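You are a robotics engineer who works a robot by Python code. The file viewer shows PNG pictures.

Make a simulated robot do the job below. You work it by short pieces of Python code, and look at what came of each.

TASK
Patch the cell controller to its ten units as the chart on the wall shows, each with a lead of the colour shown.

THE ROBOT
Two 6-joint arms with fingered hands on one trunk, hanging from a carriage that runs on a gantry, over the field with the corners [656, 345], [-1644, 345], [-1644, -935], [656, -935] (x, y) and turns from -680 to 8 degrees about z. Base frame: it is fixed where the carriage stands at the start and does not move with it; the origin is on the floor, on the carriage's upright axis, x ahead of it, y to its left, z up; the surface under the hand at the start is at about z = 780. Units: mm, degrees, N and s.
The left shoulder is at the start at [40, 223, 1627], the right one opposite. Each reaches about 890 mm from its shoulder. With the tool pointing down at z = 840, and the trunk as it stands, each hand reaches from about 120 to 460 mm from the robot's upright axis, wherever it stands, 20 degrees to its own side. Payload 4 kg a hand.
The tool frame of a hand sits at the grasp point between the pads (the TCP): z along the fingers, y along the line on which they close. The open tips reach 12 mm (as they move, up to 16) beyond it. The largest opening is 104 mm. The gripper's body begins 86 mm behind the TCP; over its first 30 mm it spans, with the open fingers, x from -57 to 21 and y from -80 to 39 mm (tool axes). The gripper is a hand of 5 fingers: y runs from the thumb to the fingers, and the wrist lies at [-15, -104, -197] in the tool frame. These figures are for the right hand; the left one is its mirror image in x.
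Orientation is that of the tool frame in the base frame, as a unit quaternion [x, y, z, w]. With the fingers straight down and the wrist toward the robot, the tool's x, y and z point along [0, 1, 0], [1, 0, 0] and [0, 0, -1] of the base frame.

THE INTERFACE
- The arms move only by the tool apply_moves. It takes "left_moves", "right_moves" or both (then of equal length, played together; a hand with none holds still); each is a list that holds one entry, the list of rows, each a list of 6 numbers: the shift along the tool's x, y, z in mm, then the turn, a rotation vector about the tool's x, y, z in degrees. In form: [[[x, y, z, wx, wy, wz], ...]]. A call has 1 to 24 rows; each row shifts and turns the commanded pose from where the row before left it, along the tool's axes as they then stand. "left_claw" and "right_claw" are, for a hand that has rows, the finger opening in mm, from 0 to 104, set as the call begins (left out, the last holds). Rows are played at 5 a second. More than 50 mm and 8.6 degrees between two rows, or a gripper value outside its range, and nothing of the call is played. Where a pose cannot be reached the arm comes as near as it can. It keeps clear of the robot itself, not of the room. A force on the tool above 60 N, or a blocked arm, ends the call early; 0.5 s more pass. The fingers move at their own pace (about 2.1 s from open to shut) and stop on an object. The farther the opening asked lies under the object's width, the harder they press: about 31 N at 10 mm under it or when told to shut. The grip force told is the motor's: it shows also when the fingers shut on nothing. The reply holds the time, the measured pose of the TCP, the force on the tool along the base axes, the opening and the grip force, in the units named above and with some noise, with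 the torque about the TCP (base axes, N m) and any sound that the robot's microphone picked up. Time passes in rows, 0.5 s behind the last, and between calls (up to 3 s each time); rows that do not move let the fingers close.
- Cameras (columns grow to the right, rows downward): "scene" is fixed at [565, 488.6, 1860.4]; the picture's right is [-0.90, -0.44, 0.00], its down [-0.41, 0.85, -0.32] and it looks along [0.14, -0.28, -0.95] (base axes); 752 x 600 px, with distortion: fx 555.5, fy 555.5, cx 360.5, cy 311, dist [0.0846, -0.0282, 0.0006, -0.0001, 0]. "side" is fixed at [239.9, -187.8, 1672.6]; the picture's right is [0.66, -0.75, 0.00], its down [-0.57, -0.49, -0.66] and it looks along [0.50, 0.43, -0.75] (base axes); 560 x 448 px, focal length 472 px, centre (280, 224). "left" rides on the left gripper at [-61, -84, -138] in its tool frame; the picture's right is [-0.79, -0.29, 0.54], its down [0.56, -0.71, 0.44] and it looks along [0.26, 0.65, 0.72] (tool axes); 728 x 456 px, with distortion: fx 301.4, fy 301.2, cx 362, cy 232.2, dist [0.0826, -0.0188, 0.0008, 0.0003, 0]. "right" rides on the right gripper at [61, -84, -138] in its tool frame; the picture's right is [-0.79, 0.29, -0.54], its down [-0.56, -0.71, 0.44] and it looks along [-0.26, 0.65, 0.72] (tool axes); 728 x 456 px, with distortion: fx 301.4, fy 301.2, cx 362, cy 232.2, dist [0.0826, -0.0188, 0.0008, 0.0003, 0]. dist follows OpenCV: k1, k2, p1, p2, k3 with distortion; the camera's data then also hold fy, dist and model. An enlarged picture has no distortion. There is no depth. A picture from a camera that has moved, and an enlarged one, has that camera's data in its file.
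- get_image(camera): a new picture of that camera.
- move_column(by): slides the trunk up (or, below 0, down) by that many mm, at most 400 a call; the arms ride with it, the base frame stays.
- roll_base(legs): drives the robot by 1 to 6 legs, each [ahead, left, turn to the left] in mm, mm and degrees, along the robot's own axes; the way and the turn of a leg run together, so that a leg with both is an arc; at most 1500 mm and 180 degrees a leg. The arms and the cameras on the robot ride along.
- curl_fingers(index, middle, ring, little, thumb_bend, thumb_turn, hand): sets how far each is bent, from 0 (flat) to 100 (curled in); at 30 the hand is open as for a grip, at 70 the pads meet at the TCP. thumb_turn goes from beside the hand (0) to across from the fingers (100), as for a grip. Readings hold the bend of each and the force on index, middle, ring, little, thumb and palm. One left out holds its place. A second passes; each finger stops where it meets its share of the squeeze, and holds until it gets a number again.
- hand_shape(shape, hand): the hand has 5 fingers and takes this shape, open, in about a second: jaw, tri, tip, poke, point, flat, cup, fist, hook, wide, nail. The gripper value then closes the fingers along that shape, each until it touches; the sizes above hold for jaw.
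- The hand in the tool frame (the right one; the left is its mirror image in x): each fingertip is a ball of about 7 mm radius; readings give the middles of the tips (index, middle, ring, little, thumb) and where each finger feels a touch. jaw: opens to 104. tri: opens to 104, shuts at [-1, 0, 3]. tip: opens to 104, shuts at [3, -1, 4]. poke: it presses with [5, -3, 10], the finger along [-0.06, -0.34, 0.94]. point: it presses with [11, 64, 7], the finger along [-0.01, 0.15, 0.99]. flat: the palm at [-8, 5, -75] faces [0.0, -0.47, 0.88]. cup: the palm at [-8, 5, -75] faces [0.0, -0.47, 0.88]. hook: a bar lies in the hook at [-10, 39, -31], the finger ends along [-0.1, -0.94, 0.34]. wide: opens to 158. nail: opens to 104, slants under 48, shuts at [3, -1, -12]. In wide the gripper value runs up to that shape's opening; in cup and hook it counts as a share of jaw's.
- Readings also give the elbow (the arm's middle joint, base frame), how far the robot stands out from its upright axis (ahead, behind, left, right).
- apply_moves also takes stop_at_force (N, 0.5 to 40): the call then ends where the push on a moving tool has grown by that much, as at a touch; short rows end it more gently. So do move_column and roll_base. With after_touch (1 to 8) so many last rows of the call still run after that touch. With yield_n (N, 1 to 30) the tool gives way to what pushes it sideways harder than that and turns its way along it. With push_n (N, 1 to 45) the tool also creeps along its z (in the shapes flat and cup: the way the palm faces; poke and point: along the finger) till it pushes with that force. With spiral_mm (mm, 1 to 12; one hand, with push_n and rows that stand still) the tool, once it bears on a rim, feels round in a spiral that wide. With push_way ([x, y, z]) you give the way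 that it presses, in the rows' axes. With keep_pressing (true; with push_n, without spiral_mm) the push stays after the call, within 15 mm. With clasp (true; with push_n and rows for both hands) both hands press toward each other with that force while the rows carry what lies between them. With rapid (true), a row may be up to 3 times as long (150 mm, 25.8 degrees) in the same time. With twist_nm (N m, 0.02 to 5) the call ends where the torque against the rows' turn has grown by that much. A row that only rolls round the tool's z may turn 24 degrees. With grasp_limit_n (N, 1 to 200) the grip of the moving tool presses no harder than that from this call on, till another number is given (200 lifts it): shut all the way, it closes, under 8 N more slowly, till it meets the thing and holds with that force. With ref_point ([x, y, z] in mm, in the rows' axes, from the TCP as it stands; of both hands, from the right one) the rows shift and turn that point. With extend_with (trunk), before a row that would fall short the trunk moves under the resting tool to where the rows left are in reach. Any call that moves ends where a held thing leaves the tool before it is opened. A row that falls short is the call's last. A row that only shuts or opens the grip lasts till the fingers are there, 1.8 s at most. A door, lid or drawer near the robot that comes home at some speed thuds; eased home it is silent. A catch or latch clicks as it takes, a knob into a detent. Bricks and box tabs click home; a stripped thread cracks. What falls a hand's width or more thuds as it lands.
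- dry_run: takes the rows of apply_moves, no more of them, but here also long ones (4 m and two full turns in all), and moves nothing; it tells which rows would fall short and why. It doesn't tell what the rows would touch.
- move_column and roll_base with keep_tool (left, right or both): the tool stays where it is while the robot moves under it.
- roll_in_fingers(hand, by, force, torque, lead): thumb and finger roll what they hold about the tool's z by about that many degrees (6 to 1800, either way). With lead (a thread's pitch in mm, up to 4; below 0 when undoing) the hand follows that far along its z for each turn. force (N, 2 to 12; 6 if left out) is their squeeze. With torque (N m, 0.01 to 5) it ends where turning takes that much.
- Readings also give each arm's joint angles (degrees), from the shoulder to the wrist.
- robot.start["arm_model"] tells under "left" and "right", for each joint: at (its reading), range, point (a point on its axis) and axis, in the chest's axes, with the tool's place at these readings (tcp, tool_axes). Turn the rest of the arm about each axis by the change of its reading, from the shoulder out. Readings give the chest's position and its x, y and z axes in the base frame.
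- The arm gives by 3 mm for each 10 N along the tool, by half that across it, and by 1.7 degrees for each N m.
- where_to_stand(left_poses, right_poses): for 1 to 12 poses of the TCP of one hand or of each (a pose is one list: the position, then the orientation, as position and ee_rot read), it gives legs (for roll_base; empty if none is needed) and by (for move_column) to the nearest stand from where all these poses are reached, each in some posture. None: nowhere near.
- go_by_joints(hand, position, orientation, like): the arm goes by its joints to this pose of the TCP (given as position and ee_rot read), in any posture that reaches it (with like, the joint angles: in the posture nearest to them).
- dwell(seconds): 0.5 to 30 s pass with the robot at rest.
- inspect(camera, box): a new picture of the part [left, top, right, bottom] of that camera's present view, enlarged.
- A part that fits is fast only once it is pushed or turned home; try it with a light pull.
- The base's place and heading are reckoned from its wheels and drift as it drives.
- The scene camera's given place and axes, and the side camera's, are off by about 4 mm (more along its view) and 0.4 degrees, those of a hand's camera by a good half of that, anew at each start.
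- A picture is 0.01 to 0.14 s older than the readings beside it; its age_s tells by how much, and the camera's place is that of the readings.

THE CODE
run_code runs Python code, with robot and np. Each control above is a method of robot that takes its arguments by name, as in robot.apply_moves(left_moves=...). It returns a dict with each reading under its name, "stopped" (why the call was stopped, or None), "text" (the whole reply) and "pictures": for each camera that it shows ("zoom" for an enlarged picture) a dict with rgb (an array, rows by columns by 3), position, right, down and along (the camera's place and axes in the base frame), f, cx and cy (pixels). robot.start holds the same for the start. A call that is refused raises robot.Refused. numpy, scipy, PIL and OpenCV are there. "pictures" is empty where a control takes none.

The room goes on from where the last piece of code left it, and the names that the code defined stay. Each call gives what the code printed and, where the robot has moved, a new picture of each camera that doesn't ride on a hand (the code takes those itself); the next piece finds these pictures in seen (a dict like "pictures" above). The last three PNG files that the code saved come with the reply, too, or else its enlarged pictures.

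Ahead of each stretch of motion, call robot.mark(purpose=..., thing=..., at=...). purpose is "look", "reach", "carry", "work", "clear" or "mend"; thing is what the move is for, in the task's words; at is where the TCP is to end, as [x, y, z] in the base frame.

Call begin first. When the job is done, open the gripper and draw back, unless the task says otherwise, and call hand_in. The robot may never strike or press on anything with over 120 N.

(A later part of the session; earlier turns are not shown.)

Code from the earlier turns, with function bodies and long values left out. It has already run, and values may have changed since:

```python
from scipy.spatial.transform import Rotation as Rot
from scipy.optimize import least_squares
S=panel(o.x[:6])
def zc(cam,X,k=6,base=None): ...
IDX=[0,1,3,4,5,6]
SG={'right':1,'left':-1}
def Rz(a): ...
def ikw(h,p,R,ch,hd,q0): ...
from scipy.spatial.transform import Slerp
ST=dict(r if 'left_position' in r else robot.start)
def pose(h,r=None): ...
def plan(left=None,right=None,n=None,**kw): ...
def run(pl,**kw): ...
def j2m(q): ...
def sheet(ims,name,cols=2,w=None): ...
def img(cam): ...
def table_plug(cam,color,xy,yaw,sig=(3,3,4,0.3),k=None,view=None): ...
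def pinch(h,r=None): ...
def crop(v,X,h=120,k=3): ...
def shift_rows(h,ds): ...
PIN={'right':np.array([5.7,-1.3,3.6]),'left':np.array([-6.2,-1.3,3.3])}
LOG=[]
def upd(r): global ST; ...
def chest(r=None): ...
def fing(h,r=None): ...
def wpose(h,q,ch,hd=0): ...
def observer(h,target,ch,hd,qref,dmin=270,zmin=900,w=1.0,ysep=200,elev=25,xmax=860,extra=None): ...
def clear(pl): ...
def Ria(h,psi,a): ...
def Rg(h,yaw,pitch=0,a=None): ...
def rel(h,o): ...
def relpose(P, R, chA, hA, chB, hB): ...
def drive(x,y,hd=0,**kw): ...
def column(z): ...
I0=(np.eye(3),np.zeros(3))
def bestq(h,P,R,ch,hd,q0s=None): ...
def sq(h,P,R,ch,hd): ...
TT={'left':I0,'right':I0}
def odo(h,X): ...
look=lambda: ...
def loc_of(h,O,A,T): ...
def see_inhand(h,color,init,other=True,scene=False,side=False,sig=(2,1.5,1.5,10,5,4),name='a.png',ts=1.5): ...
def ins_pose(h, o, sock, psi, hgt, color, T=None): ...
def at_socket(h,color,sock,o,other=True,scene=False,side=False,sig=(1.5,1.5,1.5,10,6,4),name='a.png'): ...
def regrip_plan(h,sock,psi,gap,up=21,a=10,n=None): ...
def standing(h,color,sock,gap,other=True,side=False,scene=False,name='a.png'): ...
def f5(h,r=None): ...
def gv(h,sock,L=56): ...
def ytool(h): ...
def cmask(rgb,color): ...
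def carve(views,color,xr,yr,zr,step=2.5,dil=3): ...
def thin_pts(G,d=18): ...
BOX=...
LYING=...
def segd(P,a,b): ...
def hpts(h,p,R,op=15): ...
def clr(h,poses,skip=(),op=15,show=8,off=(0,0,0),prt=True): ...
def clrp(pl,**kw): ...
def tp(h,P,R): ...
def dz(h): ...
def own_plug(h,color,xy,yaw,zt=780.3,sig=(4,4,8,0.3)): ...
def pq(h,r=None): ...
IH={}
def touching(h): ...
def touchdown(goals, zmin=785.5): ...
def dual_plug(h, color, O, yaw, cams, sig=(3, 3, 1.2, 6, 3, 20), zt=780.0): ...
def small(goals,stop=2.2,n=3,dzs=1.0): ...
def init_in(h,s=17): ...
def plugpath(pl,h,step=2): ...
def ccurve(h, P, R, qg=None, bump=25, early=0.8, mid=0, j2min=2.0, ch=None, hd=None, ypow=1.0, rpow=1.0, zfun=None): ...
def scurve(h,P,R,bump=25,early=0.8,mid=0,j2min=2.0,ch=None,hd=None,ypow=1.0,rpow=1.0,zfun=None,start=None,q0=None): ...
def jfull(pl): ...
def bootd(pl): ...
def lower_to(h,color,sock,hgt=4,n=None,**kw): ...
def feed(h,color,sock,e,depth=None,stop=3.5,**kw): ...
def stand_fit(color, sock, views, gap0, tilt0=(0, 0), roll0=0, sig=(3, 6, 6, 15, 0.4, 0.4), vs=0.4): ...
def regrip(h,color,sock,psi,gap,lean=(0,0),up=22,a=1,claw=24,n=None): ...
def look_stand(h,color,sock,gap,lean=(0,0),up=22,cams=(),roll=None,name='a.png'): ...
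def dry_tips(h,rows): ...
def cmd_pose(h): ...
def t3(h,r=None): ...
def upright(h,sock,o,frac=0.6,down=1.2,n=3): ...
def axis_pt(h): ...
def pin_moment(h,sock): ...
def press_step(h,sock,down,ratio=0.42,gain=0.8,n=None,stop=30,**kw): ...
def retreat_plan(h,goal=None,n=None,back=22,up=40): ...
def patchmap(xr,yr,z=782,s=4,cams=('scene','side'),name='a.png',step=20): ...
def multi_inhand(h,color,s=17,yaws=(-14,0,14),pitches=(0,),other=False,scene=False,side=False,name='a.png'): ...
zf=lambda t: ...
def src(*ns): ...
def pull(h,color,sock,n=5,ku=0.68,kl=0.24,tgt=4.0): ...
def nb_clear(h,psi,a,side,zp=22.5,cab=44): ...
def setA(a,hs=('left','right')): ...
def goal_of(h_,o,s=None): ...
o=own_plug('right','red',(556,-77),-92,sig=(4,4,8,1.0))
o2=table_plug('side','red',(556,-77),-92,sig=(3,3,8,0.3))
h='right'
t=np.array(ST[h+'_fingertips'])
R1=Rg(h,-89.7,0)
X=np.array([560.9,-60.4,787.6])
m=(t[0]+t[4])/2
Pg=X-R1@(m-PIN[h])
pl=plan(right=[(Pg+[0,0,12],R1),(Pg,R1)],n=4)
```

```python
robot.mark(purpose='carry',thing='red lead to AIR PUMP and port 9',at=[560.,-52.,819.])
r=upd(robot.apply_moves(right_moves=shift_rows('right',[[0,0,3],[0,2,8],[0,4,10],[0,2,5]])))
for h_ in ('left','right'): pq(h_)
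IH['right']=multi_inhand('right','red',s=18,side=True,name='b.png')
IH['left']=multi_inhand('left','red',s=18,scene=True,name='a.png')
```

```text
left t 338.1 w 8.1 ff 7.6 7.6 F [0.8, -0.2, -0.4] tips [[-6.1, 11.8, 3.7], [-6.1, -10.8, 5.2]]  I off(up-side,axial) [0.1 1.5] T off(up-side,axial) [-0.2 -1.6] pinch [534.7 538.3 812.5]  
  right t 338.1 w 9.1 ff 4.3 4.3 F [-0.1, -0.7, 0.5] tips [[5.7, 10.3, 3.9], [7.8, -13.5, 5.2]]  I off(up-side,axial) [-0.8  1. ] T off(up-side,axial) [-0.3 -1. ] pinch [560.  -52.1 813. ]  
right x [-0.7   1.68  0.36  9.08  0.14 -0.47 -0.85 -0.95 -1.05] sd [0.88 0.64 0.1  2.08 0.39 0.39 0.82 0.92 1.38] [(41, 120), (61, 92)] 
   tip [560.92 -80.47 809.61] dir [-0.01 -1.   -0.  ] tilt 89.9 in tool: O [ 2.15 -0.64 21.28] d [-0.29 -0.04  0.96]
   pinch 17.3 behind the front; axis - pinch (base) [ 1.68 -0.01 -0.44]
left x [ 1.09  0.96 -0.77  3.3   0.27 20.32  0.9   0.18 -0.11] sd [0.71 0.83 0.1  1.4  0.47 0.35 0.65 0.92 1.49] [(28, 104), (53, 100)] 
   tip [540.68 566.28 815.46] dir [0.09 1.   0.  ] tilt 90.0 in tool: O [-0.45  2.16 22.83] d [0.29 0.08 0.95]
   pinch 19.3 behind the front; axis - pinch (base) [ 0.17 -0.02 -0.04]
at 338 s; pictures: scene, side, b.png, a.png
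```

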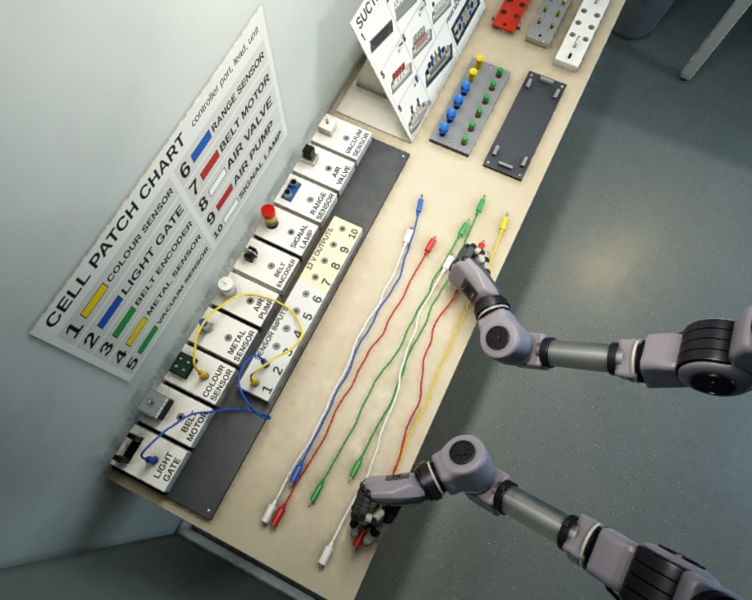

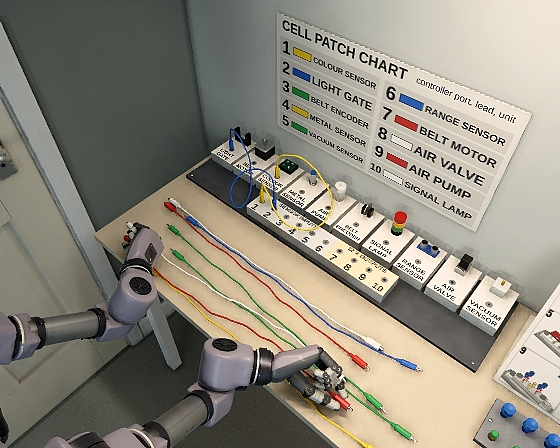

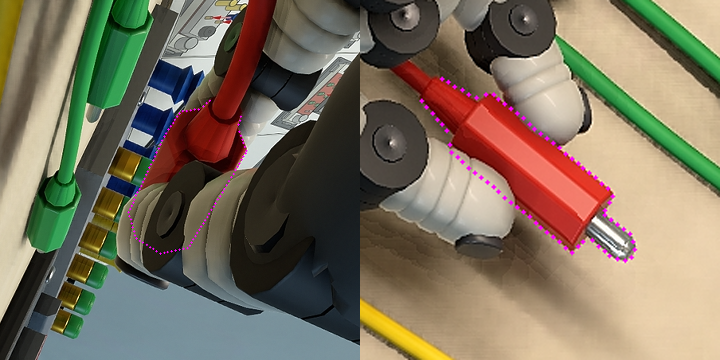

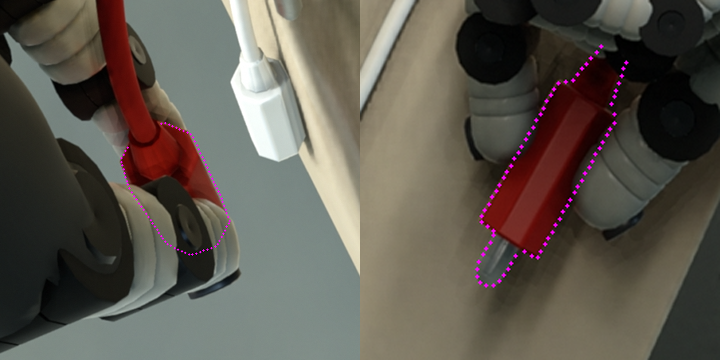

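```python
for k in ('L9l','L9r'): LYING.pop(k,None)
def scan(h_,sock,stands,psis,As=(17,4),zs=(40,24)):
    for st in stands:
        s=''
        for psi in psis:
            js=[]
            for a,z in zip(As,zs):
                R=Ria(h_,psi,a); q,e,m=bestq(h_,S[sock]+[0,0,z],R,[st[0],st[1],1392],st[2]); js.append('%2.0f'%j2m(q) if e<0.5 else ' x')
            s+=' %d:%s'%(psi,'/'.join(js))
        print(h_,sock,st,s)
for h_,sock in (('left','AIR PUMP'),('right','p9')):
    for psi in (50,60,70,80,90,100,115):
        print(sock,psi,end=' '); clr(h_,[tp(h_,S[sock]+[0,0,22],Ria(h_,psi,17)),tp(h_,S[sock]+[0,0,20],Ria(h_,psi,4))],op=13,show=12)
scan('left','AIR PUMP',[(x,y,0) for x in (300,400) for y in (-20,40,100,160)],(50,60,70,80,90,100,115))
scan('right','p9',[(x,y,0) for x in (200,300,400) for y in (160,220,280,330)],(60,70,80,90,100,115))
patchmap((780,1003),(-60,460),z=822,s=2.5,name='a.png');
```

```text
AIR PUMP 50    left clear: dev/iDIP -1 @1
AIR PUMP 60    left clear: dev/iDIP -4 @1
AIR PUMP 70    left clear: dev/iDIP -6 @1
AIR PUMP 80    left clear: dev/iDIP -7 @1
AIR PUMP 90    left clear: dev/mPIP -8 @0
AIR PUMP 100    left clear: dev/lPIP -8 @0
AIR PUMP 115    left clear: dev/lPIP -8 @0
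p9 50    right clear: >12
p9 60    right clear: >12
p9 70    right clear: >12
p9 80    right clear: >12
p9 90    right clear: >12
p9 100    right clear: >12
p9 115    right clear: >12
left AIR PUMP (300, -20, 0)  50: 9/ 8 60:12/ 9 70:14/11 80:18/13 90:21/16 100:25/18 115:30/23
left AIR PUMP (300, 40, 0)  50: 2/ 2 60: 5/ 3 70: 7/ 4 80:10/ 6 90:14/ 9 100:17/11 115:22/16
left AIR PUMP (300, 100, 0)  50:-4/-3 60:-2/-2 70: 0/-1 80: 3/ 0 90: 7/ 2 100:10/ 5 115:16/ 9
left AIR PUMP (300, 160, 0)  50:-9/-6 60:-8/-7 70:-6/-6 80:-3/-5 90: 0/-3 100: 4/-1 115: 9/ 3
left AIR PUMP (400, -20, 0)  50: 8/ 4 60:11/ 6 70:15/ 9 80:19/12 90:22/15 100:24/17 115:27/21
left AIR PUMP (400, 40, 0)  50:-1/-3 60: 2/-2 70: 5/ 0 80: 9/ 3 90:12/ 6 100:15/ 8 115:19/12
left AIR PUMP (400, 100, 0)  50:-9/-10 60:-7/-9 70:-4/-8 80:-0/-6 90: 3/-3 100: 6/-0 115:10/ 4
left AIR PUMP (400, 160, 0)  50: x/ x 60: x/ x 70: x/ x 80:-9/ x 90:-6/-11 100:-3/-9 115: 1/-5
right p9 (200, 160, 0)  60:-7/-5 70:-5/-5 80:-2/-4 90: 1/-2 100: 4/-0 115:10/ 4
right p9 (200, 220, 0)  60:-1/-1 70: 1/-0 80: 4/ 1 90: 7/ 3 100:11/ 6 115:16/10
right p9 (200, 280, 0)  60: 5/ 4 70: 8/ 5 80:11/ 7 90:14/ 9 100:18/12 115:23/17
right p9 (200, 330, 0)  60:11/ 9 70:14/10 80:17/12 90:20/15 100:24/18 115:29/22
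right p9 (300, 160, 0)  60: x/ x 70:-11/ x 80:-9/ x 90:-6/-11 100:-3/-8 115: 2/-4
right p9 (300, 220, 0)  60:-6/-9 70:-3/-7 80:-0/-5 90: 3/-3 100: 6/-0 115:10/ 4
right p9 (300, 280, 0)  60: 2/-2 70: 5/ 0 80: 9/ 3 90:12/ 6 100:15/ 8 115:18/12
right p9 (300, 330, 0)  60:10/ 5 70:13/ 7 80:17/10 90:20/13 100:22/16 115:25/19
right p9 (400, 160, 0)  60: x/ x 70: x/ x 80: x/ x 90:-11/ x 100:-7/ x 115:-1/-9
right p9 (400, 220, 0)  60: x/ x 70:-9/ x 80:-4/-11 90: 0/-8 100: 4/-4 115:10/ 1
right p9 (400, 280, 0)  60:-1/-6 70: 3/-3 80: 8/-0 90:12/ 4 100:16/ 7 115:21/13
right p9 (400, 330, 0)  60: 9/ 3 70:13/ 6 80:18/ 9 90:22/13 100:26/17 115:30/22
at 338 s; pictures: a.png
```

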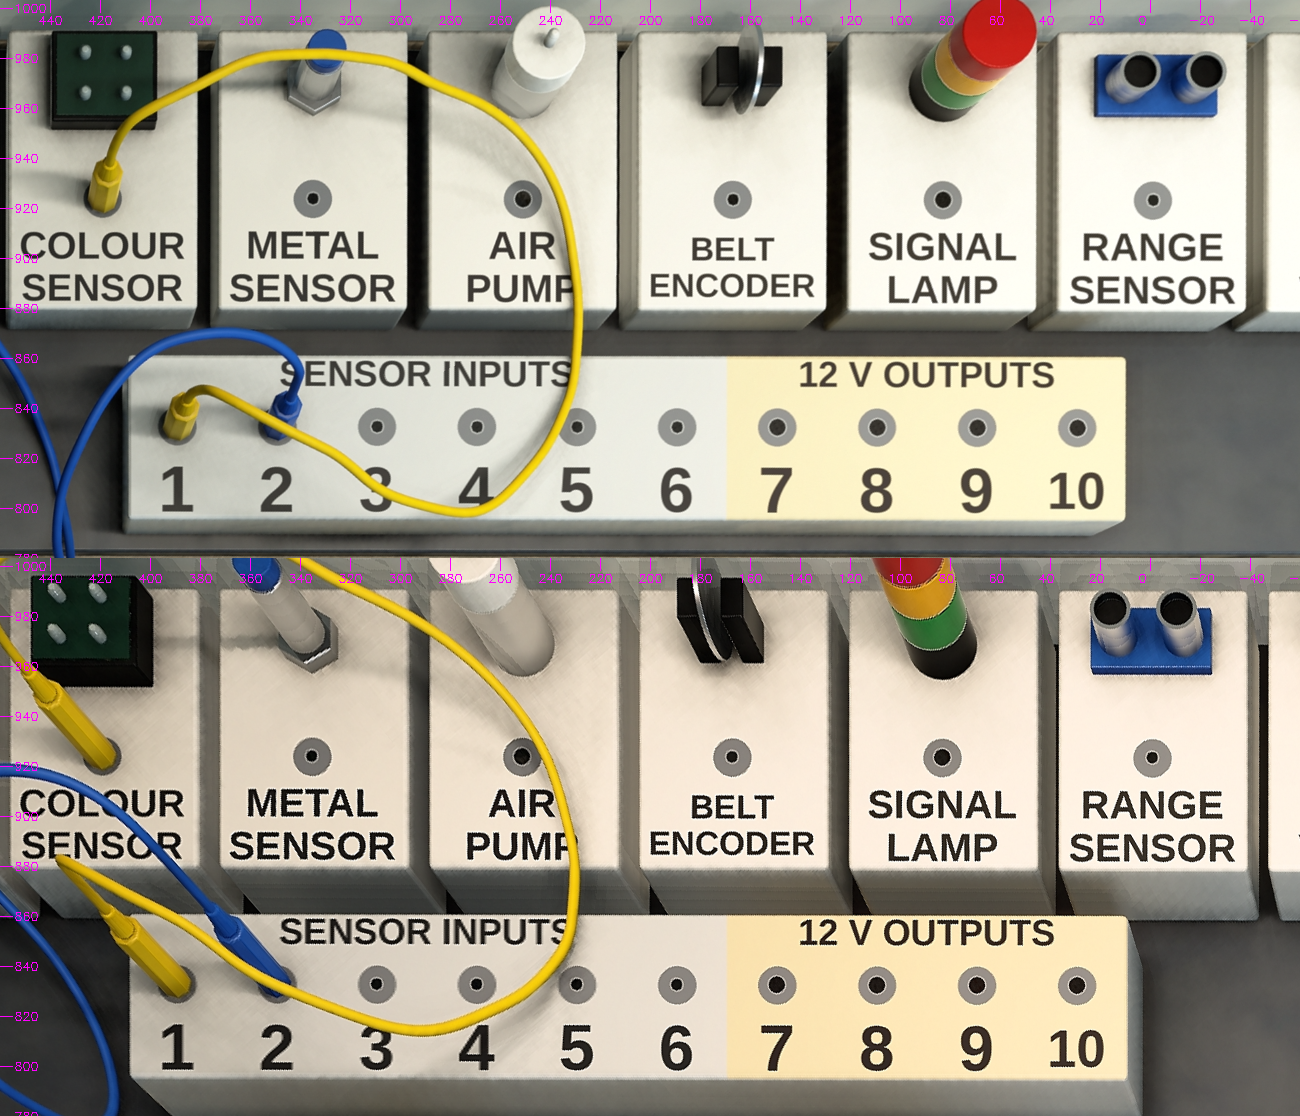

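```python
BOX.pop('dev'); BOX.pop('lamp')
BOX.update({'dCOL':([953,398,780],[992,442,842]),'dMET':([961,326,780],[979,344,872]),'dPUMP':([957,238,780],[984,264,870]),'dENC':([953,150,780],[990,185,848]),'dENC2':([953,164,780],[990,171,868]),
 'dLAMP':([956,69,780],[984,97,892]),'dRANGE':([956,-26,780],[984,24,848]),'dMOT':([952,480,780],[992,526,860]),'dLG':([952,560,780],[992,615,872]),'dVAL':([952,-110,780],[992,-60,872]),'dVAC':([952,-195,780],[992,-145,872])})
st=np.array([215,240,1392.]); ch,hd=chest()
Pr,Rr=ins_pose('right',IH['right'],'p9',88,62,'red',T=I0); print(Pr,sq('right',Pr,Rr,st,0))
Pl,Rl=ins_pose('left',IH['left'],'AIR PUMP',55,70,'red',T=I0); ql,_,_=bestq('left',Pl,Rl,[330,10,1392],0); print(ql.round(0))
Po,Ro,qo=observer('left',S['p9']+[0,0,12],st,0,ql,zmin=925,xmax=745,ysep=230)
GR=relpose(Pr+[0,0,10],Rr,st,0,ch,hd); GL=relpose(Po,Ro,st,0,ch,hd); print(GR[0],GL[0])
pl=plan(left=scurve('left',*GL,bump=25),right=scurve('right',*GR,bump=30)); jfull(pl); clrp(pl,show=15,op=11); clear(pl); bootd(pl)
for h_ in pl: plugpath(pl,h_)
sheet([np.zeros((8,8,3),np.uint8)],'a.png')
```

```text
[830.6   67.63 911.38] [ 21  -5  80   9 -60   6] e0 j7
[ 16.  -4.   0.  86. -12. -67.  43.]
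observer left [  3.  -9.  95.  34. -56.  33.] pinch [745. 299. 925.] cam [ 671.  381. 1059.] wrist [655. 427. 998.] uv [503. 304.] dist 417 pin dir [-0.03 -0.73 -0.68] cost 2.0
[717.33  73.17 921.08] [631.59 304.19 924.4 ]
  left 20 rows; end q [  3.  -9.  95.  34. -56.  33.] j2 margin 1.8 err 0.0 min|q6| 48 max joint step 12 row max 25 mm 7.2 deg
  right 20 rows; end q [ 21.  -5.  81.   8. -62.   6.] j2 margin 1.9 err 0.0 min|q6| 46 max joint step 9 row max 19 mm 4.7 deg
   left clear: >15
   right clear: >15
  left lowest 801 lowest over panel 9999 max x 670 y 294..591
  right lowest 798 lowest over panel 9999 max x 760 y -86..168
  hands apart 160; pinch distance max 640
  boot to boot [560, 576, 589, 597, 599, 593, 583, 570, 552, 529, 501, 470, 436, 402, 366, 331, 302, 281, 264, 258]
left [[542, 582, 817, 1, 10, -1], [550, 599, 831, 0, 10, -3], [559, 595, 842, 0, 9, -5], [569, 572, 850, 0, 7, -7], [578, 541, 858, 0, 5, -9], [589, 496, 864, 0, 3, -10], [599, 442, 871, 0, 0, -10], [610, 385, 878, 0, -2, -10], [622, 331, 887, 0, -5, -9], [633, 288, 897, 1, -7, -8]]
right [[565, -85, 818, 0, -10, 0], [582, -94, 836, 0, -10, -2], [599, -98, 850, 0, -9, -4], [615, -93, 861, 0, -9, -5], [632, -77, 869, 0, -8, -6], [648, -52, 875, 0, -6, -8], [665, -19, 879, 0, -5, -9], [681, 17, 882, 0, -4, -9], [698, 52, 885, 0, -2, -10], [715, 70, 888, 0, 0, -10]]
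at 338 s; pictures: a.png
```

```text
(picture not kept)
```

```python
def optpath(goals,N=None,K=4,bmax=545,zfloor=None,j2min=2.0,qg=None,ch=None,hd=None,held=True,zmid=None,extra=None,verbose=True):
    # smooth joint path for both hands: straight pinch, keeps the shoulder margin and the lead slack
    c0,h0=chest(); ch=c0 if ch is None else ch; hd=h0 if hd is None else hd; hs=list(goals); Q0={};Q1={};E={}
    for h in hs:
        P0_,R0=pinch(h),pose(h)[1]; Q0[h]=ikw(h,P0_-R0@PIN[h],R0,ch,hd,ST[h+'_joint angles'])[0]
        P,R=goals[h]; Q1[h]=(bestq(h,P,R,ch,hd)[0] if not(qg and h in qg) else ikw(h,P-R@PIN[h],R,ch,hd,qg[h])[0]); E[h]=(P0_,np.array(P,float),R0,R)
    ts=np.linspace(0,1,15)[1:-1]; B=lambda t:np.sin(np.pi*np.outer(t,np.arange(1,K+1)))
    def qs(x,i,h,t):
        q=Q0[h]+np.outer(t,Q1[h]-Q0[h]); q[:,IDX]+=B(t)@x.reshape(len(hs),K,6)[i]; return q
    b0=None
    if held and len(hs)==2:
        bl={h:IH[h]['loc'][0]-IH[h]['loc'][1][:,0]*40-PIN[h] for h in hs}; b0=np.linalg.norm((E['left'][0]+E['left'][2]@bl['left'])-(E['right'][0]+E['right'][2]@bl['right']))
    def f(x):
        res=[x*0.02*np.tile(np.repeat(np.arange(1,K+1),6),len(hs))]; bt={}
        for i,h in enumerate(hs):
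            q=qs(x,i,h,ts); W=[wpose(h,qq,ch,hd) for qq in q]; P=np.array([E[h][0]]+[w[0] for w in W]+[E[h][1]]); Rs=[E[h][2]]+[w[1] for w in W]+[E[h][3]]
            res.append((np.diff(P,axis=0)/12).ravel()); res.append((np.diff(P,2,axis=0)/3).ravel())
            res.append(np.concatenate([(Rs[k+1]-Rs[k]).ravel()*8 for k in range(len(Rs)-1)]))
            lim_=np.minimum(j2min,np.minimum(j2m(Q0[h])+10*ts,j2m(Q1[h])+10*(1-ts))); res.append(np.maximum(lim_-np.array([j2m(qq) for qq in q]),0)*5)
            res.append(np.maximum(25+q[:,5],0)); 
            zm=(zmid or {}).get(h,max(E[h][0][2],E[h][1][2])-5); zf=np.minimum(zm,np.minimum(E[h][0][2]+ts*260,E[h][1][2]+(1-ts)*260)); res.append(np.maximum(zf-P[1:-1,2],0)/3)
            if b0 is not None: bt[h]=np.array([w[0]+w[1]@bl[h] for w in W])
            if extra: res.append(np.array([extra(h,w[0],w[1]) for w in W]).ravel())
        if b0 is not None: res.append(np.maximum(np.linalg.norm(bt['left']-bt['right'],axis=1)-max(bmax,b0-2),0)/1.5)
        return np.concatenate(res)
    o=least_squares(f,np.zeros(len(hs)*K*6),max_nfev=25); out={}
    for i,h in enumerate(hs):
        t=np.linspace(0,1,25)[1:-1]; out[h]=[wpose(h,qq,ch,hd)[:2] for qq in qs(o.x,i,h,t)]+[(E[h][1],E[h][3])]
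    return plan(**out,n=N)
import time; t0=time.time()
pl=optpath({'left':GL,'right':GR},qg={'left':qo}); print(time.time()-t0); jfull(pl); clrp(pl,show=15,op=11); clear(pl); bootd(pl)
for h_ in pl: plugpath(pl,h_)
sheet([np.zeros((8,8,3),np.uint8)],'a.png')
```

```text
15.631539821624756
  left 21 rows; end q [  3.  -9.  95.  34. -56.  33.] j2 margin 1.6 err 0.0 min|q6| 25 max joint step 12 row max 25 mm 7.5 deg
  right 21 rows; end q [ 21.  -5.  81.   8. -62.   6.] j2 margin 2.0 err 0.0 min|q6| 30 max joint step 9 row max 16 mm 4.9 deg
   left clear: >15
   right clear: >15
  left lowest 793 lowest over panel 9999 max x 670 y 294..560
  right lowest 795 lowest over panel 9999 max x 760 y -62..168
  hands apart 152; pinch distance max 588
  boot to boot [549, 548, 546, 543, 540, 536, 532, 526, 518, 508, 495, 476, 455, 432, 409, 385, 360, 333, 304, 274, 258]
left [[545, 572, 816, 1, 10, 0], [562, 569, 835, 2, 10, -2], [575, 561, 853, 3, 9, -4], [586, 547, 867, 3, 7, -6], [599, 529, 880, 4, 6, -7], [612, 503, 893, 5, 4, -8], [621, 463, 899, 4, 1, -9], [624, 419, 900, 3, -1, -9], [628, 373, 900, 2, -3, -9], [633, 322, 900, 1, -6, -8], [636, 280, 900, 1, -7, -7]]
right [[567, -84, 816, 0, -10, 0], [587, -81, 838, 1, -10, -2], [604, -76, 857, 1, -9, -3], [620, -69, 872, 2, -9, -5], [637, -59, 886, 3, -8, -6], [656, -44, 897, 3, -7, -7], [671, -23, 900, 3, -5, -8], [684, 0, 899, 2, -4, -9], [696, 25, 896, 1, -3, -10], [709, 52, 892, 1, -1, -10], [719, 75, 889, 0, 0, -10]]
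at 338 s; pictures: a.png
```

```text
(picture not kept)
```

```python
robot.mark(purpose='carry',thing='red lead, right plug to port 9',at=[float(v) for v in Pr])
r=run(pl); pq('left'); pq('right')
if not r['stopped'] and min(ST['left_finger forces'][0],ST['right_finger forces'][0])>2:
    r=drive(st[0],st[1],0); print(chest(),r['stopped']); pq('left'); pq('right')
    TT['right']=I0; TT['left']=I0
    IH['right']=at_socket('right','red','p9',IH['right'],sig=(1.5,1.5,1.5,10,8,4))
    sheet([img('left'),img('right')],'b.png')
```

```text
left t 342.8 w 8.0 ff 7.7 7.5 F [0.0, 0.4, -0.7] tips [[-6.1, 11.8, 3.7], [-6.1, -10.8, 5.2]]  I off(up-side,axial) [-0.6  1.1] T off(up-side,axial) [ 0.3 -1. ] pinch [630.4 301.2 924.7]  
  right t 342.8 w 9.1 ff 4.2 4.1 F [0.2, 0.2, -1.3] tips [[5.7, 10.3, 3.9], [7.8, -13.5, 5.2]]  I off(up-side,axial) [-1.   0.7] T off(up-side,axial) [ 0.1 -0.8] pinch [717.2  73.7 920.8]  
(array([ 213.1,  239.5, 1392.6]), 0.005729577932209639) None
  left t 344.3 w 8.0 ff 7.6 7.5 F [1.0, 0.7, -0.3] tips [[-6.1, 11.8, 3.7], [-6.1, -10.8, 5.2]]  I off(up-side,axial) [-0.4  1.6] T off(up-side,axial) [ 0.7 -1. ] pinch [741.5 296.9 924.3]  
  right t 344.3 w 9.1 ff 4.3 4.3 F [1.0, -0.3, -0.4] tips [[5.7, 10.3, 3.9], [7.8, -13.5, 5.2]]  I off(up-side,axial) [-1.3  0.9] T off(up-side,axial) [-0.4 -0.9] pinch [828.1  66.5 921.4]  
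right 17 marks, residual med 0.05 max 0.09 panel-odom at pinch [-0.14  0.07 -1.29] rot [ 0.06  0.02 -0.11]
left 23 marks, residual med 0.05 max 0.11 panel-odom at pinch [ 0.87 -1.33  2.33] rot [ 0.02  0.12 -0.05]
right x [-0.31 -0.5  -1.62  4.49 -1.33  1.47  0.36 -0.42  0.47] sd [0.6  0.43 0.08 0.99 0.34 0.31 0.41 0.62 0.53] [(30, 116), (92, 167)] 
   tip [830.11  68.81 893.54] dir [ 0.02 -0.03 -1.  ] tilt 2.0 in tool: O [ 3.42 -0.51 21.34] d [-0.32 -0.02  0.95]
   pinch 17.0 behind the front; axis - pinch (base) [ 1.5   2.09 -0.03]
   tip - socket [-1.95 -0.51 71.56]
at 344 s; pictures: scene, side, a.png, b.png
```

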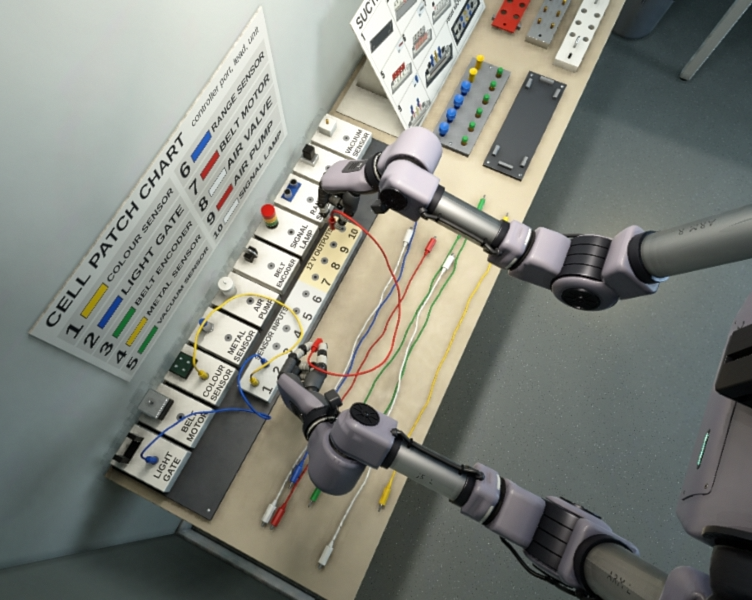

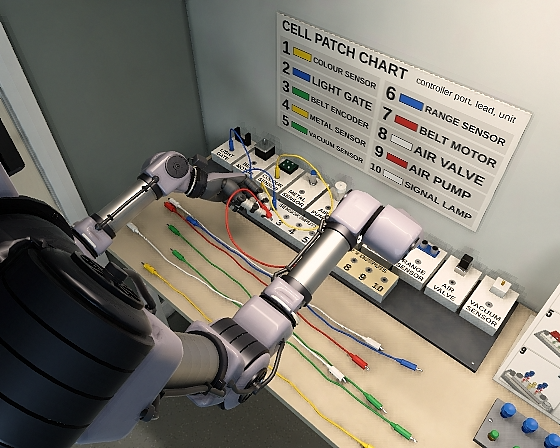

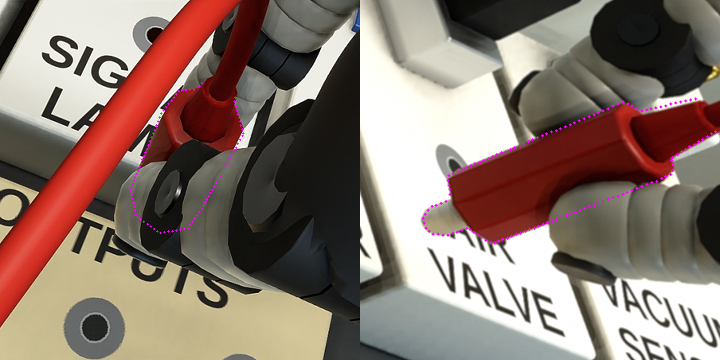

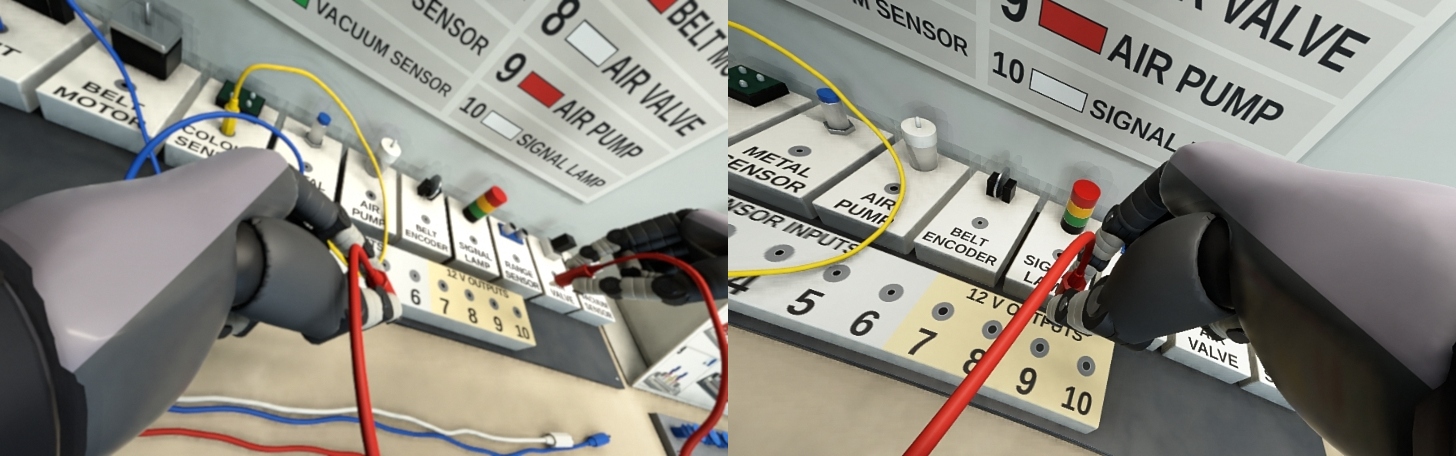

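```python
e=lower_to('right','red','p9',4,scene=True)
```

```text
right clear: >6
  right t 346.2 w 9.1 ff 4.3 4.3 F [0.0, 0.5, 0.0] tips [[5.7, 10.3, 3.9], [7.8, -13.5, 5.2]]  I off(up-side,axial) [-1.2  1.3] T off(up-side,axial) [-0.7 -0.7] pinch [830.1  66.8 853.7]  
   tracking [-0.5  0.6 -0.1]
right 18 marks, residual med 0.04 max 0.14 panel-odom at pinch [-1.    0.29  0.  ] rot [ 0.23  0.12 -0.05]
left 22 marks, residual med 0.04 max 0.09 panel-odom at pinch [ 0.3  -1.17  2.75] rot [ 0.06  0.08 -0.16]
right x [ 0.11  0.86  1.36 -3.05 -0.79 -0.72  0.2   0.49 -0.33] sd [0.5  0.34 0.1  1.26 0.33 0.44 0.35 0.34 0.49] [(41, 118), (38, 127), (27, 45)] 
   tip [830.69  69.18 826.27] dir [-0.01 -0.01 -1.  ] tilt 0.8 in tool: O [ 1.77 -0.25 20.91] d [-0.33 -0.04  0.94]
   pinch 17.0 behind the front; axis - pinch (base) [ 1.97  0.56 -0.03]
   tip - socket [-1.38 -0.14  4.29]
at 347 s; pictures: scene, side, a.png
```

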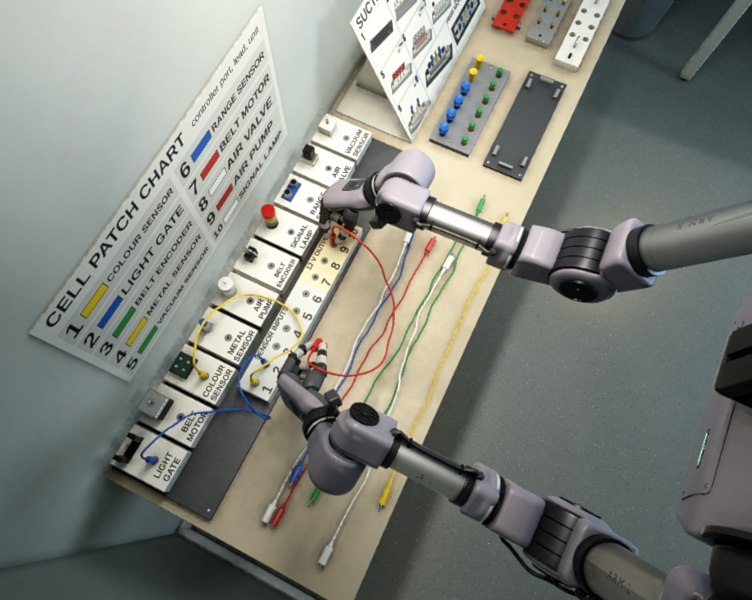

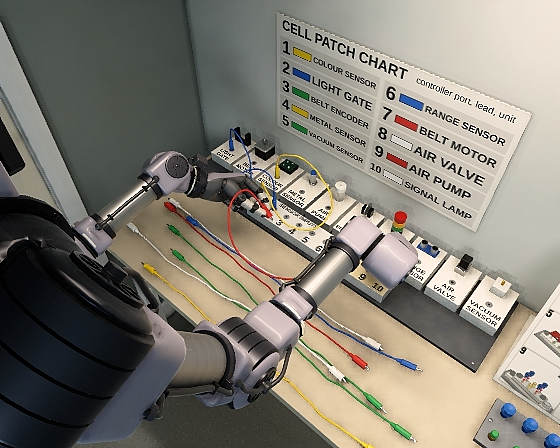

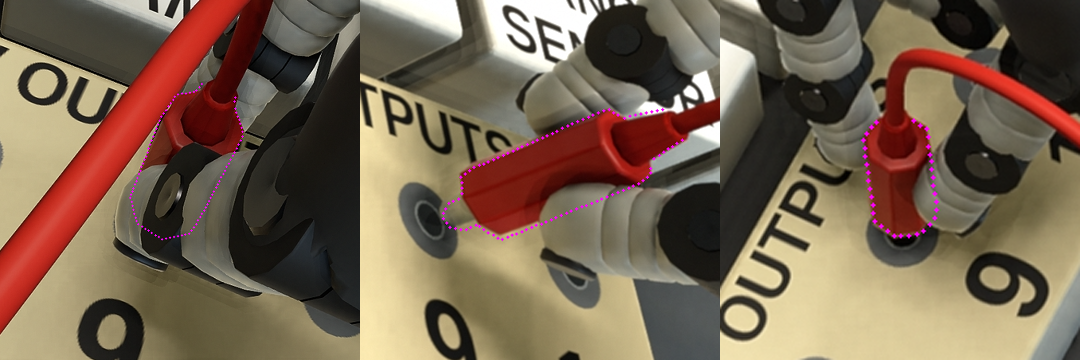

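```python
e=feed('right','red','p9',e,depth=6.0,stop=3.0,scene=True)
```

```text
right t 348.5 w 8.2 ff 4.6 4.5 F [-0.2, 0.1, 0.0] tips [[5.7, 10.3, 3.9], [9.7, -13.9, 4.8]]  I off(up-side,axial) [-2.3  0.9] T off(up-side,axial) [1.5 0.5] pinch [832.   69.3 847.1] stopped in row 6 (right hand): the force on the tool changed by as much as was asked; the commanded pose now lies on the row's line, as far along as the tool got 
   moved [ 1.9  2.5 -6.6]
right 14 marks, residual med 0.06 max 0.13 panel-odom at pinch [ 0.39  0.52 -0.8 ] rot [ 0.12  0.06 -0.08]
left 22 marks, residual med 0.03 max 0.10 panel-odom at pinch [ 0.31 -1.09  2.77] rot [ 0.06  0.07 -0.16]
right x [ 0.77 -0.54  1.41 -4.62 -2.41  0.11 -0.32  0.03  0.49] sd [0.58 0.41 0.11 1.59 0.32 0.4  0.39 0.4  0.53] [(36, 118), (36, 120), (23, 45)] 
   tip [832.48  69.02 818.99] dir [-0.02 -0.05 -1.  ] tilt 3.2 in tool: O [-0.37 -1.14 20.93] d [-0.36 -0.04  0.93]
   pinch 18.3 behind the front; axis - pinch (base) [ 1.35 -1.5   0.06]
   tip - socket [ 0.42 -0.3  -2.99]
at 349 s; pictures: scene, side, a.png
```

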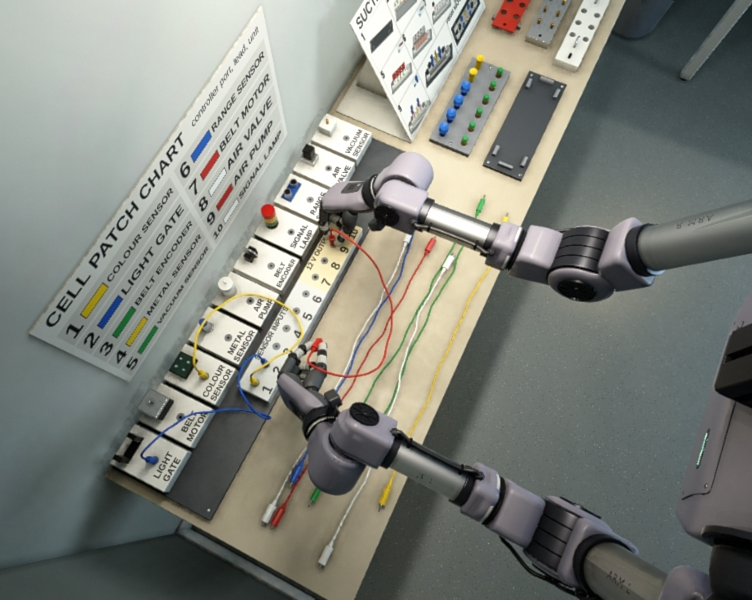

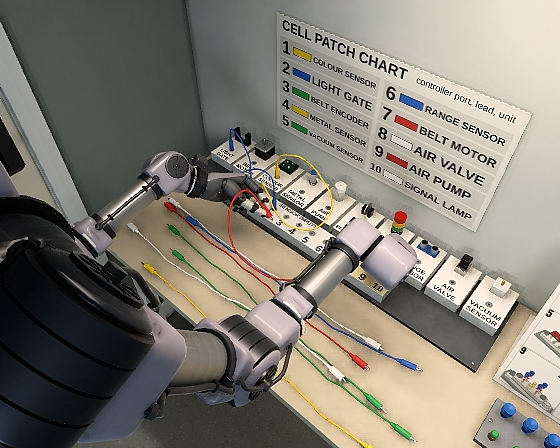

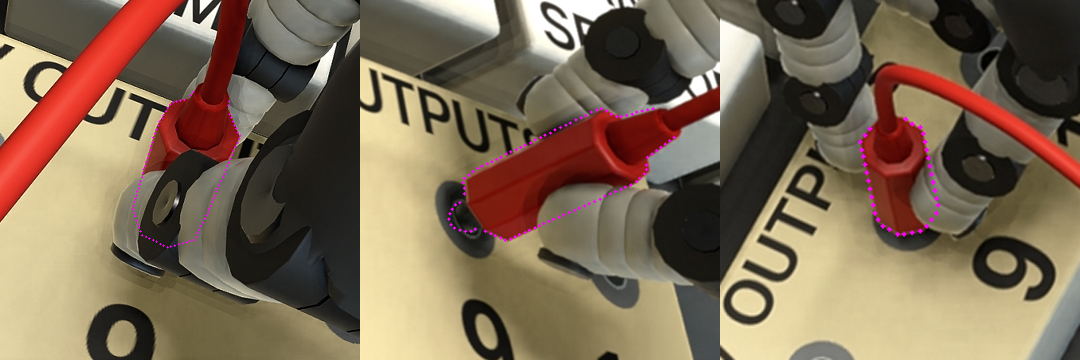

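```python
h='right'; sock='p9'; color='red'
def stand_up(h,sock,a1=5,down=2.0,n=4,psi=None):
    o=IH[h]; p,R=pose(h); O,A=o['loc']; t=np.array(ST[h+'_fingertips']); m=(t[0]+t[4])/2; c=O+A[:,0]*((m-O)@A[:,0])   # plug axis at the pinch
    T=o['T']; C0=p+R@c; C1=T[0].T@(np.r_[S[sock][:2],(T[0]@C0+T[1])[2]-down]-T[1]); y=R[:,1]
    psi=psi or np.degrees(np.arctan2(y[0],-y[1]*SG[h])); R1=T[0].T@Ria(h,psi,a1); sl=Slerp([0,1],Rot.from_matrix(np.array([R,R1]))); out=[]
    w=np.ones(n); w[0]=w[-1]=0.6
    for t_ in np.minimum(np.cumsum(w)/w.sum(),1):
        Rt=sl(t_).as_matrix(); Ct=C0+(C1-C0)*min(1,t_*1.6); out.append((Ct-Rt@c,Rt))
    d=R1.T@T[0].T@np.array([0,0,-1.]); ax=np.cross(A[:,0],d); Rr=Rot.from_rotvec(ax/np.linalg.norm(ax)*np.arcsin(np.linalg.norm(ax))).as_matrix()
    return out,(c+Rr@(O-c),Rr@A),(C1-C0)
out,loc,dC=stand_up(h,sock,6,1.5); print(dC); jfull({h:out}); clr(h,out,op=11)
r=run({h:out}); pq(h)
IH[h]=at_socket(h,color,sock,{'loc':loc},sig=(2,1,1,6,6,3),scene=True)
```

```text
[-0.89 -1.16 -1.5 ]
  right 4 rows; end q [ 22.  -9.  64.  -7. -47.   7.] j2 margin 3.8 err 0.0 min|q6| 47 max joint step 6 row max 1 mm 3.9 deg
   right clear: >8
  right t 349.8 w 8.2 ff 4.5 4.8 F [0.7, 0.3, 2.1] tips [[5.7, 10.3, 3.9], [9.7, -13.9, 4.8]]  I off(up-side,axial) [-1.6  0.4] T off(up-side,axial) [1.3 1. ] pinch [832.5  67.1 846.5]  
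right 18 marks, residual med 0.04 max 0.11 panel-odom at pinch [ 1.4   0.29 -0.51] rot [ 0.22  0.01 -0.01]
left 17 marks, residual med 0.04 max 0.09 panel-odom at pinch [ 0.29 -1.16  2.72] rot [ 0.06  0.1  -0.16]
right x [-0.74 -1.77 -0.55  5.52 -3.12 -0.57 -0.51  0.3   0.37] sd [0.61 0.45 0.14 1.49 0.29 0.43 0.38 0.37 0.51] [(27, 120), (41, 120), (15, 44)] 
   tip [832.19  67.79 819.11] dir [-0.02 -0.05 -1.  ] tilt 2.9 in tool: O [ 4.32 -2.97 21.26] d [-0.16 -0.05  0.99]
   pinch 17.3 behind the front; axis - pinch (base) [-0.33 -0.67  0.04]
   tip - socket [ 0.13 -1.53 -2.87]
at 350 s; pictures: scene, side, a.png
```

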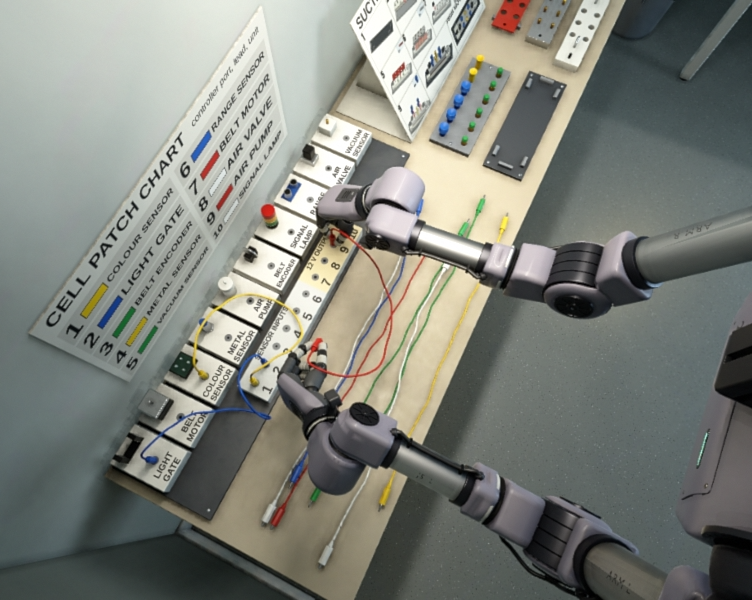

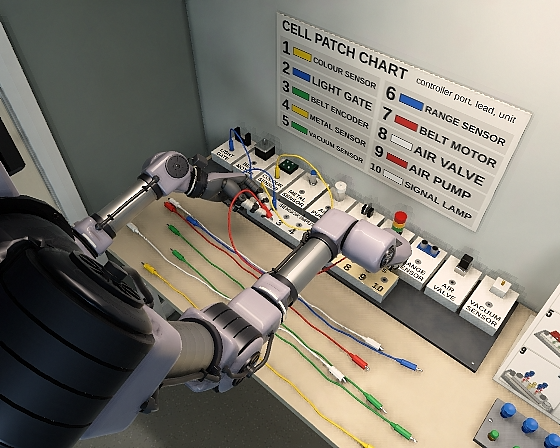

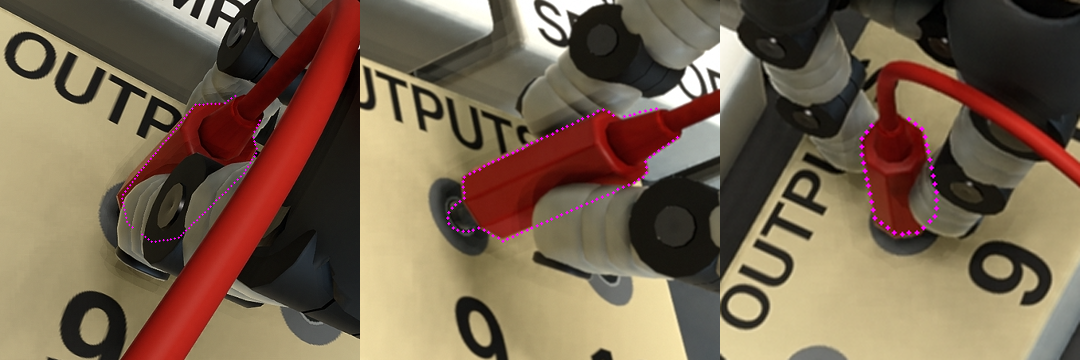

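```python
def nudge(h,down,side=(0,0),n=3,ratio=0.3,**kw):
    tot=np.array([side[0],side[1],-down])-ytool(h)*down*ratio
    r=upd(robot.apply_moves(**{h+'_moves':shift_rows(h,[tot/n]*n)},**kw)); pq(h); return r
r=nudge(h,3.5)
o=look_stand(h,color,sock,6,(1,2),cams=('scene',),roll=-15)
```

```text
right t 350.9 w 7.8 ff 4.4 4.0 F [0.8, 0.4, 2.4] tips [[5.4, 10.3, 4.9], [8.9, -11.8, 5.6]]  I off(up-side,axial) [-1.3  0.7] T off(up-side,axial) [ 1.  -1.2] pinch [829.7  67.4 843.9]  
   p9 gap 6.4 lean (x,y) [-0.7  0.7] roll -14 sd [0.37 0.32 0.28] [(24, 121), (53, 122), (22, 44)]
   plug axis - grip centre [ 0.5 10.   7.7] in tool [10.8  0.4 -6.6]
at 351 s; pictures: scene, side, a.png
```

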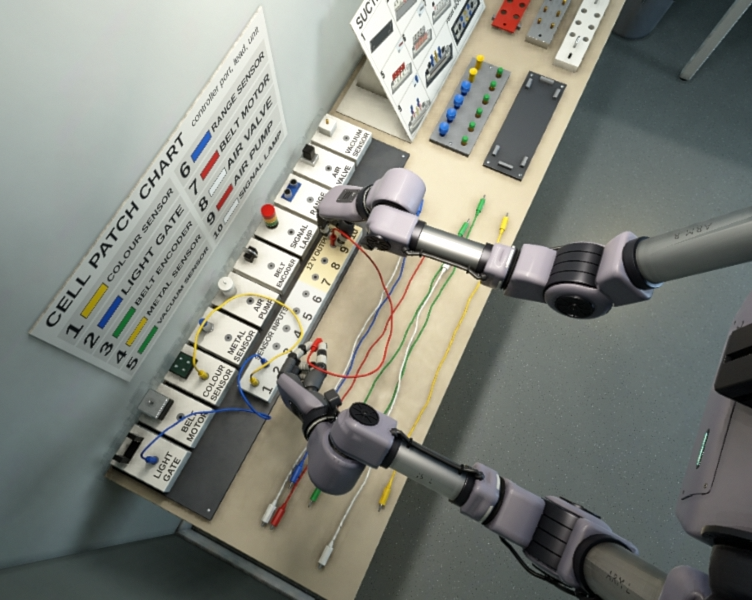

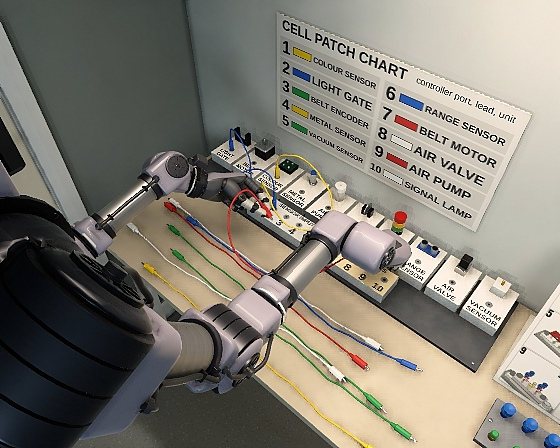

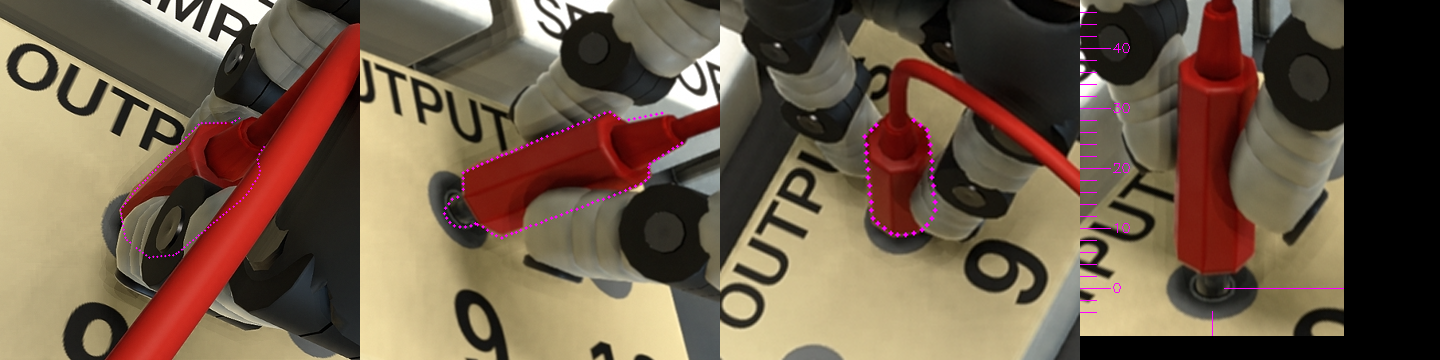

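```python
upd(robot.curl_fingers(hand=h,index=70,thumb_bend=69.4,thumb_turn=96.8)); pq(h); fing(h)
o=look_stand(h,color,sock,6.4,(0,0),cams=('scene',),roll=0)
```

```text
right t 351.9 w 1.1 ff 0.0 0.0 F [0.4, 0.3, -0.2] tips [[6.6, 5.4, 2.7], [2.1, -10.4, 3.7]]  pinch [830.5  65.  842.1]  
  right bend [71.0, 93.0, 95.0, 96.0, 70.0, 100.0] tips [6.6, 5.4, 2.7] [2.1, -10.4, 3.7] ff 0.0 0.0 w 1.1 grip 0.1 F [0.4, 0.3, -0.2] touch [] tipsw [[837.2, 65.5, 843.3], [821.3, 61.7, 841.3]] 
   p9 gap 7.2 lean (x,y) [-0.  -0.1] roll 1 sd [0.69 3.79 3.91] [(0, 123), (8, 124), (0, 45)]
   plug axis - grip centre [ 0.7 12.6 10.3] in tool [13.7  0.6 -8.9]
at 354 s; pictures: scene, side, a.png
```

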